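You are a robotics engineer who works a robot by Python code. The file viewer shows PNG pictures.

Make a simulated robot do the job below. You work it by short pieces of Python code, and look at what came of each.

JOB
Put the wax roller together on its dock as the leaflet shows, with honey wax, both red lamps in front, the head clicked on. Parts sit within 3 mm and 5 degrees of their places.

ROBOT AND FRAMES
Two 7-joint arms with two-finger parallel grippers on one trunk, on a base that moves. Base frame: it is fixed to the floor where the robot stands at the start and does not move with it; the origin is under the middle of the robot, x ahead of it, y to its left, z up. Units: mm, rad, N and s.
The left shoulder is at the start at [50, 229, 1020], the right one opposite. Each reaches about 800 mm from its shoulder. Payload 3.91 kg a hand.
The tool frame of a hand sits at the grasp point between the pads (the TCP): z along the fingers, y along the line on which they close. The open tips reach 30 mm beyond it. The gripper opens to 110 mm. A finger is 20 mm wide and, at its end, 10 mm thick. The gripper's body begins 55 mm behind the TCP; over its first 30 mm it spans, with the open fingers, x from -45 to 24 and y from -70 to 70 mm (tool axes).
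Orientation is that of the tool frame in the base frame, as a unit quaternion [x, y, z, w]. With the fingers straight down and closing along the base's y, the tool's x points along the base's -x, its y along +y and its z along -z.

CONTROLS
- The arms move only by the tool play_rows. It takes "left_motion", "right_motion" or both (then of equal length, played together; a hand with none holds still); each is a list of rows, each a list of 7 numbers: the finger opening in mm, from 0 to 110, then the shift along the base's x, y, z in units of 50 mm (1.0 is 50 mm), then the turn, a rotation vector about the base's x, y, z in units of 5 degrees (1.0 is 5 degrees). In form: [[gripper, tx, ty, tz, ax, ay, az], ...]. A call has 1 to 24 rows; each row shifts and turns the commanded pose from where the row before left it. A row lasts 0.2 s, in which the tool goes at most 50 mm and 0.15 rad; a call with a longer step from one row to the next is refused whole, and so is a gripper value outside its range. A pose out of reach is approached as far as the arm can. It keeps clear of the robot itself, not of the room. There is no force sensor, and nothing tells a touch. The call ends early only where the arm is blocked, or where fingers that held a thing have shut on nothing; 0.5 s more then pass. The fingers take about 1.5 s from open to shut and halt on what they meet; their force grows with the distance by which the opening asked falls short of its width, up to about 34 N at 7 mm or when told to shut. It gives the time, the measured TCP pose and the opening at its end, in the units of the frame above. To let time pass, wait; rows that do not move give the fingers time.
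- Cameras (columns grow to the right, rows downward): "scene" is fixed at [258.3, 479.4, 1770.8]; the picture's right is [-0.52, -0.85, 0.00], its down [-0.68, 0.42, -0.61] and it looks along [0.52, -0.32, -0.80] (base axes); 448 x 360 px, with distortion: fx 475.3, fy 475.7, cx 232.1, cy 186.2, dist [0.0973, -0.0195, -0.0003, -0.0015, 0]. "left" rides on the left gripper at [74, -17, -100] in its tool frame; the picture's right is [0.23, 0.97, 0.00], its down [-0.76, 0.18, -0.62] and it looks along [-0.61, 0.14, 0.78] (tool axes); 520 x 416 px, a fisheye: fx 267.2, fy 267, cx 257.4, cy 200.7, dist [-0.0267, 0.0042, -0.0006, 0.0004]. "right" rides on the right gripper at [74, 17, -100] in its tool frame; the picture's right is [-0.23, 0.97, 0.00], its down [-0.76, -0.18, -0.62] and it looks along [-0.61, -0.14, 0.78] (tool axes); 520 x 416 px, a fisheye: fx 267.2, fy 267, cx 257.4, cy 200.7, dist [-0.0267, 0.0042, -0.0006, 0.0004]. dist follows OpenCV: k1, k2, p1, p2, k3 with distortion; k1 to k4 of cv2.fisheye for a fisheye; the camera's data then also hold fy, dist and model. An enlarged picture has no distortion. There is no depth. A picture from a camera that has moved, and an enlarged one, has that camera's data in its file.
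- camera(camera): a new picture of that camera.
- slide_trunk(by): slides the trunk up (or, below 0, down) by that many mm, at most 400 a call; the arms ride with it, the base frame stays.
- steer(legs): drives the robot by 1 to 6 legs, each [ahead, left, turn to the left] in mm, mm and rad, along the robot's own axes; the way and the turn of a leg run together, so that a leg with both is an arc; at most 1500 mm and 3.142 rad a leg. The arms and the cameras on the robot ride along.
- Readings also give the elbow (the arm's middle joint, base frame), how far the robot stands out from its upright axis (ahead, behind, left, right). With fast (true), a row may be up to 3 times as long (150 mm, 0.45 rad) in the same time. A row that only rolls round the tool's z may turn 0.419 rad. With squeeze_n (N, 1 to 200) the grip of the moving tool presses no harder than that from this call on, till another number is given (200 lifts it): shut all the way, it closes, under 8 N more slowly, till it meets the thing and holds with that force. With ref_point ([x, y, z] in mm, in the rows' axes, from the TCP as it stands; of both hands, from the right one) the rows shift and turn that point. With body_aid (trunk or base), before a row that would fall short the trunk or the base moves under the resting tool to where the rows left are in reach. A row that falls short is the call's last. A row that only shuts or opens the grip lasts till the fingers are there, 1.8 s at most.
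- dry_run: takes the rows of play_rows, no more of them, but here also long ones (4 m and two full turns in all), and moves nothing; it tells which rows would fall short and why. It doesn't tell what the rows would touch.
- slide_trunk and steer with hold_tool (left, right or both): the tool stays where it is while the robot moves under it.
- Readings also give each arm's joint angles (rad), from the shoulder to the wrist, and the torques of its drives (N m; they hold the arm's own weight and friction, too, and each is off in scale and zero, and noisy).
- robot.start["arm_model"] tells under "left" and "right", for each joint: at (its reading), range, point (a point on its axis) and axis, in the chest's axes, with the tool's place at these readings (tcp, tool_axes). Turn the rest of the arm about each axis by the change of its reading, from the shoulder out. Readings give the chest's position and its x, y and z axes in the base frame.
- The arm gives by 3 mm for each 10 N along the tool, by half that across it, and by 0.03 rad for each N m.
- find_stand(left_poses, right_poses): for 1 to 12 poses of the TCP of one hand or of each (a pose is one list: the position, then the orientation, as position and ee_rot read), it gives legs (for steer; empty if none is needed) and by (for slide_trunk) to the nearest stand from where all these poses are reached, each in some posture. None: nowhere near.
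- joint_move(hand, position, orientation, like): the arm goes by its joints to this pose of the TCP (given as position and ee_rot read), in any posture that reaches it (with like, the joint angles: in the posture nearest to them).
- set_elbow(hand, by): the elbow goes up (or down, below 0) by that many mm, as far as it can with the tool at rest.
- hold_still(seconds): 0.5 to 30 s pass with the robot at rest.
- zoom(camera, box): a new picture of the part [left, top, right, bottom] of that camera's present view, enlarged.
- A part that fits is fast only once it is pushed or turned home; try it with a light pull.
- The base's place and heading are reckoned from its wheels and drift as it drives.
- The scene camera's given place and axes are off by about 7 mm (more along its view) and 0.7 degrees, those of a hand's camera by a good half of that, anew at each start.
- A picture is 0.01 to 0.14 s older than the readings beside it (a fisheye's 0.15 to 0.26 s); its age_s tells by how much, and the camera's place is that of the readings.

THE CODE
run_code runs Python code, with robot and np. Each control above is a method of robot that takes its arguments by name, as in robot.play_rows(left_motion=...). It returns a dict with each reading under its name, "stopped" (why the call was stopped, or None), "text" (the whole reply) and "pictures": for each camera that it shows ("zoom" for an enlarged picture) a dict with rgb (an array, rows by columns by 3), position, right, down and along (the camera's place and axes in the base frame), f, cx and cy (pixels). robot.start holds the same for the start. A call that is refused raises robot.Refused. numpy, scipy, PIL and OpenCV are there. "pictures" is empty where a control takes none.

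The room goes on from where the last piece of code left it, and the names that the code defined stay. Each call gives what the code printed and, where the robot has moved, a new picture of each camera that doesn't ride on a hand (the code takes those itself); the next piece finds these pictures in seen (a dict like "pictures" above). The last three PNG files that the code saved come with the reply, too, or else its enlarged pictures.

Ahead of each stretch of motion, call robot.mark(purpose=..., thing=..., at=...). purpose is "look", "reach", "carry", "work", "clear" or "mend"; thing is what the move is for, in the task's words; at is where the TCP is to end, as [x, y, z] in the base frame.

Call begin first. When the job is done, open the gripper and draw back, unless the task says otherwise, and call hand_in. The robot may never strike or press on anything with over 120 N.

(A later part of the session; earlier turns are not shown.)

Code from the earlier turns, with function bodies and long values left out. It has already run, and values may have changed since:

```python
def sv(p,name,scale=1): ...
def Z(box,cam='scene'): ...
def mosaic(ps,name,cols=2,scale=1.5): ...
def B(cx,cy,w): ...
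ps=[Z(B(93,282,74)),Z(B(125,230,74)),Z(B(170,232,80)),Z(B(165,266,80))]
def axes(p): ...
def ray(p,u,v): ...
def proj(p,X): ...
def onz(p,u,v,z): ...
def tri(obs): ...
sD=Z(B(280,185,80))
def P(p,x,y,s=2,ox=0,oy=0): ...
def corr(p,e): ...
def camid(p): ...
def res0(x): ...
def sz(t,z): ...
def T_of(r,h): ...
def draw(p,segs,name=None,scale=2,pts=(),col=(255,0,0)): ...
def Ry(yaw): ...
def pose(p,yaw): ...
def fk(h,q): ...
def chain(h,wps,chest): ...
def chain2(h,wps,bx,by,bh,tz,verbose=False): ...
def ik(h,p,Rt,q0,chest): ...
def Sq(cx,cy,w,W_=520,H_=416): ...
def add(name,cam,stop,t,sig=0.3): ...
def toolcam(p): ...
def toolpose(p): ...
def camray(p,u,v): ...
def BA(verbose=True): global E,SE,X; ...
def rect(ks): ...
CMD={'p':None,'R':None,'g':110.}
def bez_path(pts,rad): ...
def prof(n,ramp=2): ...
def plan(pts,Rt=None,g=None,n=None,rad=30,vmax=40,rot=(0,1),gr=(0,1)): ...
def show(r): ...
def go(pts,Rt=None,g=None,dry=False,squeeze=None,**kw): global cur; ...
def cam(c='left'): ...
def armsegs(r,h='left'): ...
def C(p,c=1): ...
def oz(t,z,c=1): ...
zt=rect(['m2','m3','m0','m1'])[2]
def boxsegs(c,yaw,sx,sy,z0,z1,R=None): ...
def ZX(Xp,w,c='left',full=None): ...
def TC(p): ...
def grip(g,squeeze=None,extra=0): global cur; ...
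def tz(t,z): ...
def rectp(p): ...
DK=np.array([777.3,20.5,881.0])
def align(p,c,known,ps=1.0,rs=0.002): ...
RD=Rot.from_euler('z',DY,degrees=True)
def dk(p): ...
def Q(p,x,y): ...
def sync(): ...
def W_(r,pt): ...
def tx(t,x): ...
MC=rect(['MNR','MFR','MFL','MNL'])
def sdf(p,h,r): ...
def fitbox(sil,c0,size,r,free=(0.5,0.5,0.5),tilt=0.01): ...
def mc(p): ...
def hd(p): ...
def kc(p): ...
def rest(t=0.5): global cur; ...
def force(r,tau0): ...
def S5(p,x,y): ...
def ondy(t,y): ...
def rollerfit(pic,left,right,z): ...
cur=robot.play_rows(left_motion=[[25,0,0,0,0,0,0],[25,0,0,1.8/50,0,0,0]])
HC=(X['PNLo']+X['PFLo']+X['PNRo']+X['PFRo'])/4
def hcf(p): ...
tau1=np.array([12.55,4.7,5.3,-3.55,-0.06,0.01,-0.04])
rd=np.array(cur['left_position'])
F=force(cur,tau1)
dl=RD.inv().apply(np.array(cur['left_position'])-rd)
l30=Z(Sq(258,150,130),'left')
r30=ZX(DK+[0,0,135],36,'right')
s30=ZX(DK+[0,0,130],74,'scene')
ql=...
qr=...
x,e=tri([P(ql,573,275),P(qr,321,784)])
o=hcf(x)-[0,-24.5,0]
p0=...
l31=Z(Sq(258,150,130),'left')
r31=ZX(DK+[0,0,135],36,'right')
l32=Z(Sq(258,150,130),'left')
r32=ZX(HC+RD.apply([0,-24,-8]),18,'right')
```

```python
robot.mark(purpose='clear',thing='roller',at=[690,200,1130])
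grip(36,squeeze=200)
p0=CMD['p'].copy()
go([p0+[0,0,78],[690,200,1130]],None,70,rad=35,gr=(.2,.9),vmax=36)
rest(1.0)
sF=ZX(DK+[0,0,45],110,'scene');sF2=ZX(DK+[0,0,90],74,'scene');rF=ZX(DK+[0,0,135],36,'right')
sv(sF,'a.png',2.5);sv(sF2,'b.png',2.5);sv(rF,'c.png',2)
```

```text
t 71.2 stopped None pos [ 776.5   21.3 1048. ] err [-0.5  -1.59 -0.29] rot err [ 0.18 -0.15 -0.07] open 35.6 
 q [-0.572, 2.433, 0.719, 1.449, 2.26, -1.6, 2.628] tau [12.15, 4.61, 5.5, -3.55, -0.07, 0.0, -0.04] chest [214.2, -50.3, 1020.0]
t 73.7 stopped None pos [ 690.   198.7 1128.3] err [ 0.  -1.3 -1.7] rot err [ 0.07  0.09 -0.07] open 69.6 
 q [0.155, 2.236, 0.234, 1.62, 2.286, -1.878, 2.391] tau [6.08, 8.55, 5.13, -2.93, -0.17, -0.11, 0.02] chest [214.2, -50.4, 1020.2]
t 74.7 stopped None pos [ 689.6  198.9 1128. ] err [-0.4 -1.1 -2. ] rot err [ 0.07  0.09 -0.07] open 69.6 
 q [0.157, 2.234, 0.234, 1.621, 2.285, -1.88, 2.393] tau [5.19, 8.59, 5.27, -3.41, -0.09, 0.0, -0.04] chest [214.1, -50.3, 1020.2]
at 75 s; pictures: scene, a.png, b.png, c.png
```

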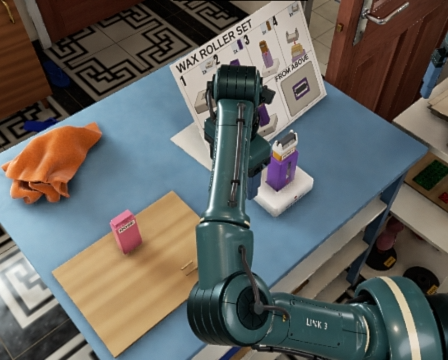

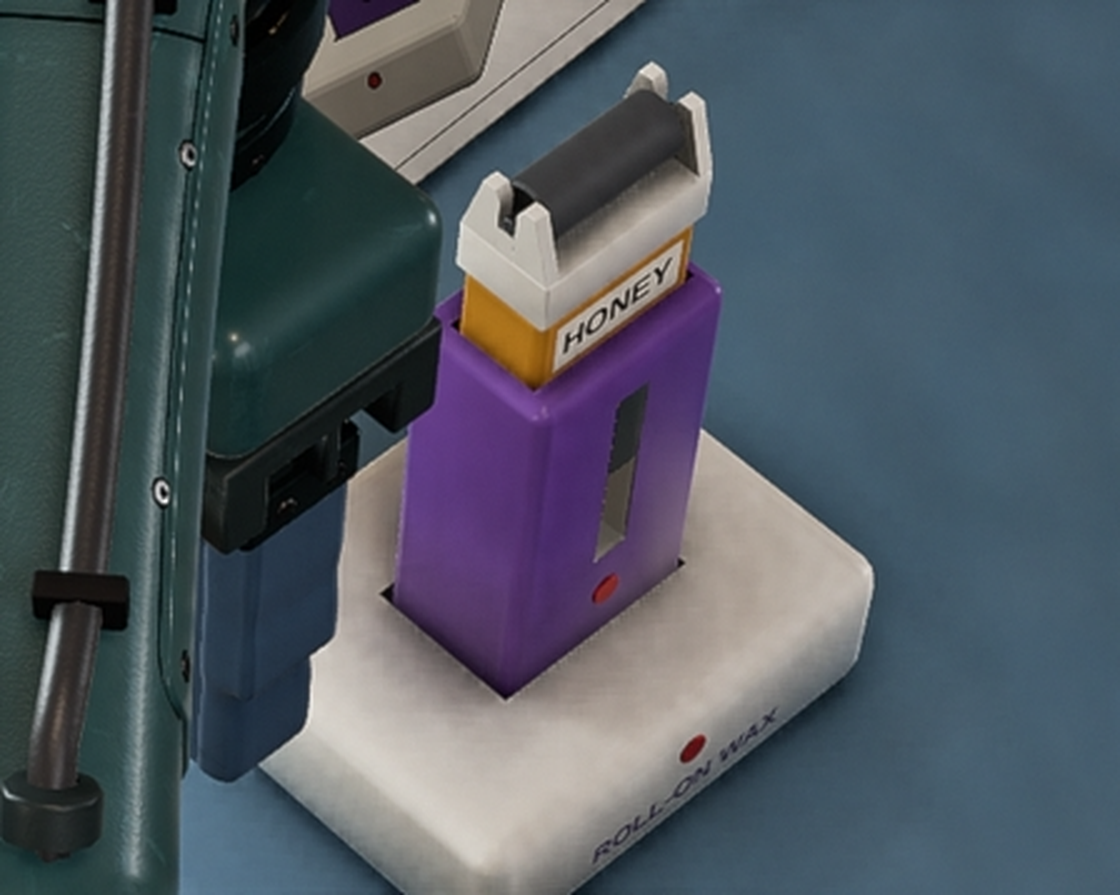

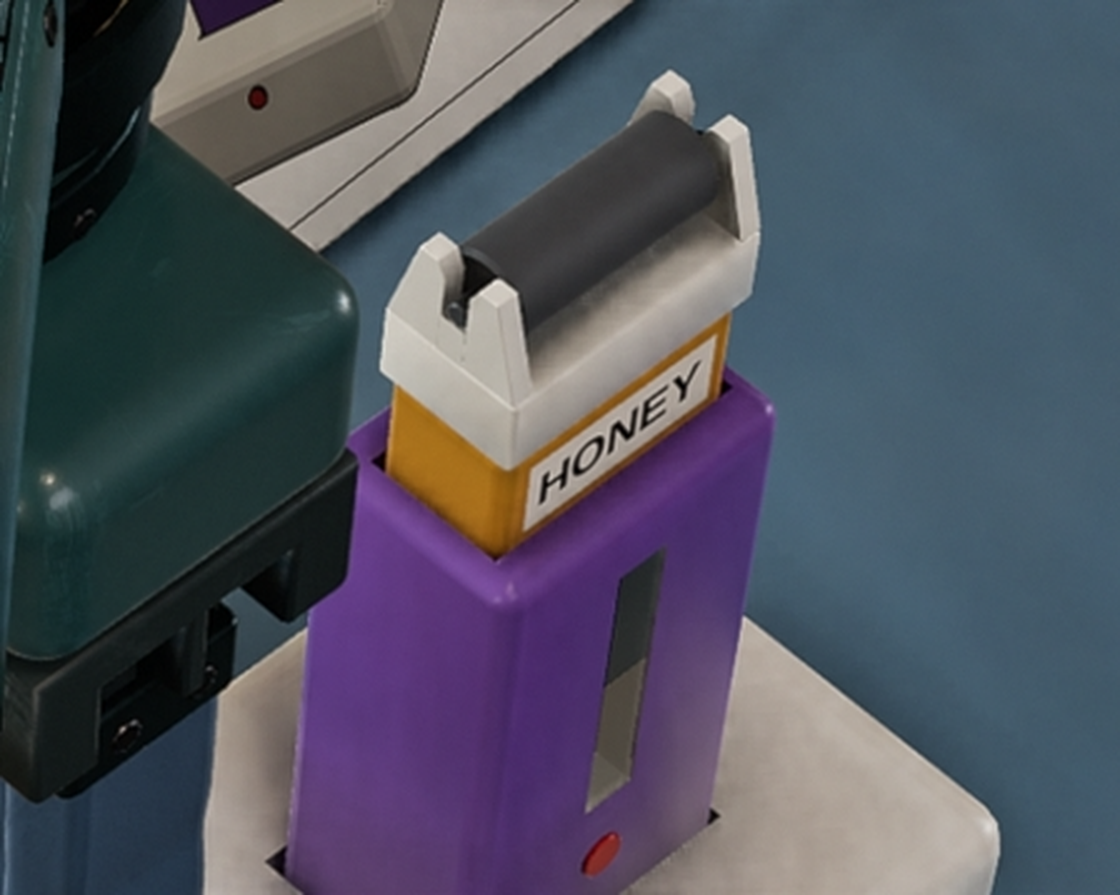

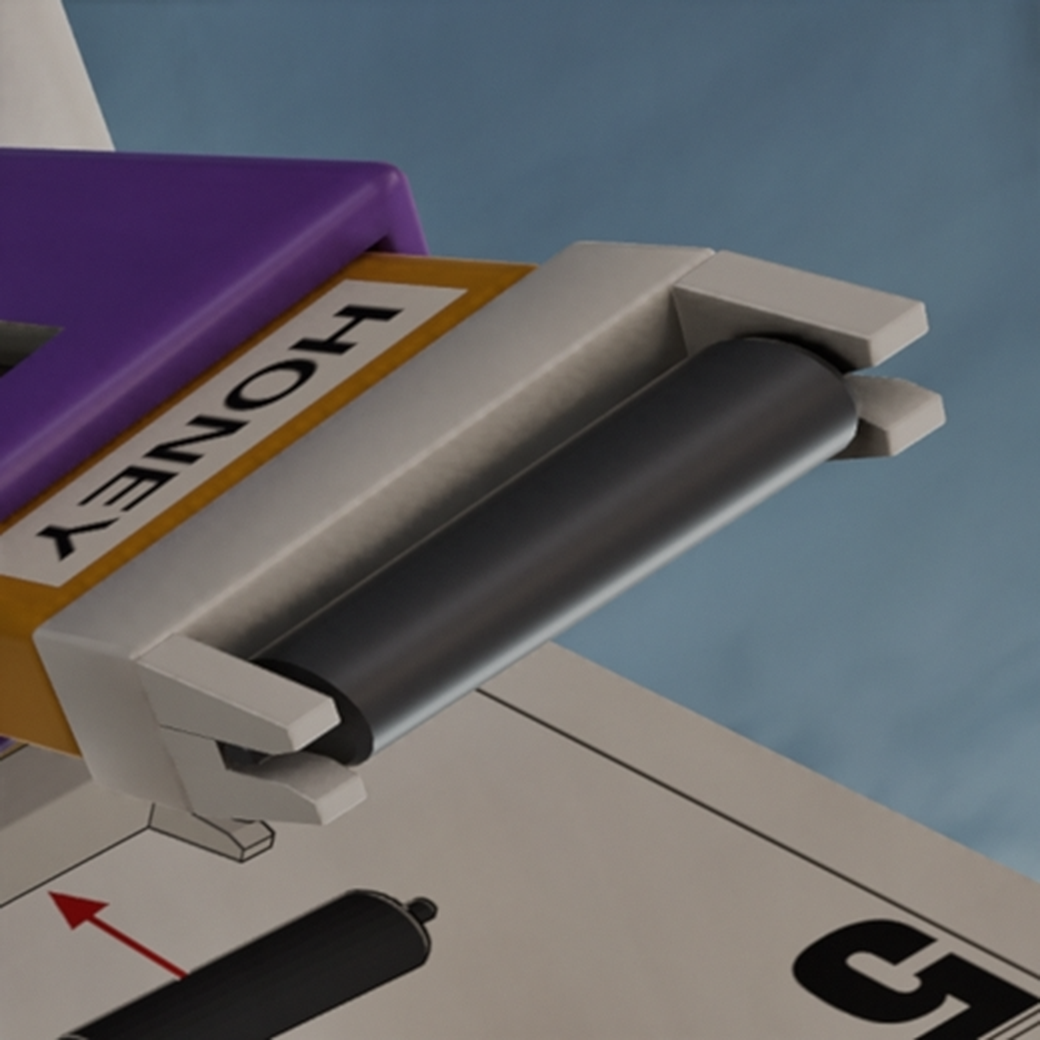

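```python
print('heater mouth vs socket',dk(MC),'height over socket floor',MC[2]-X['FRbot'][2],'on board',zt-X['boardNR'][2]);print('fork centre vs socket',dk(HC))
mosaic([ps[1],Z(B(125,230,74)),sD,Z(B(280,185,80))],'a.png',scale=1.2)
```

```text
heater mouth vs socket [-0.71 -0.23 98.79] height over socket floor 123.65559071879215 on board 123.80479845317609
fork centre vs socket [ -0.95  -0.1  149.53]
at 75 s; pictures: a.png
```

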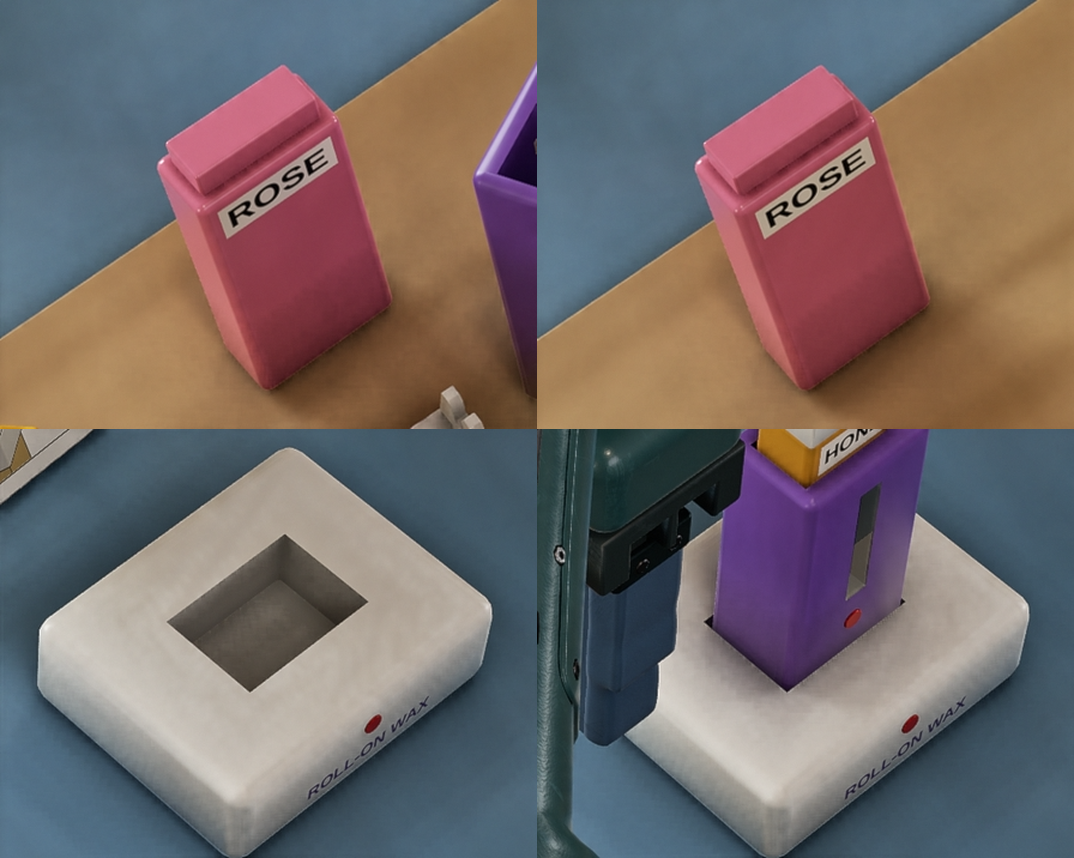

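Request:
hand_in()

```text
Handed in.
```

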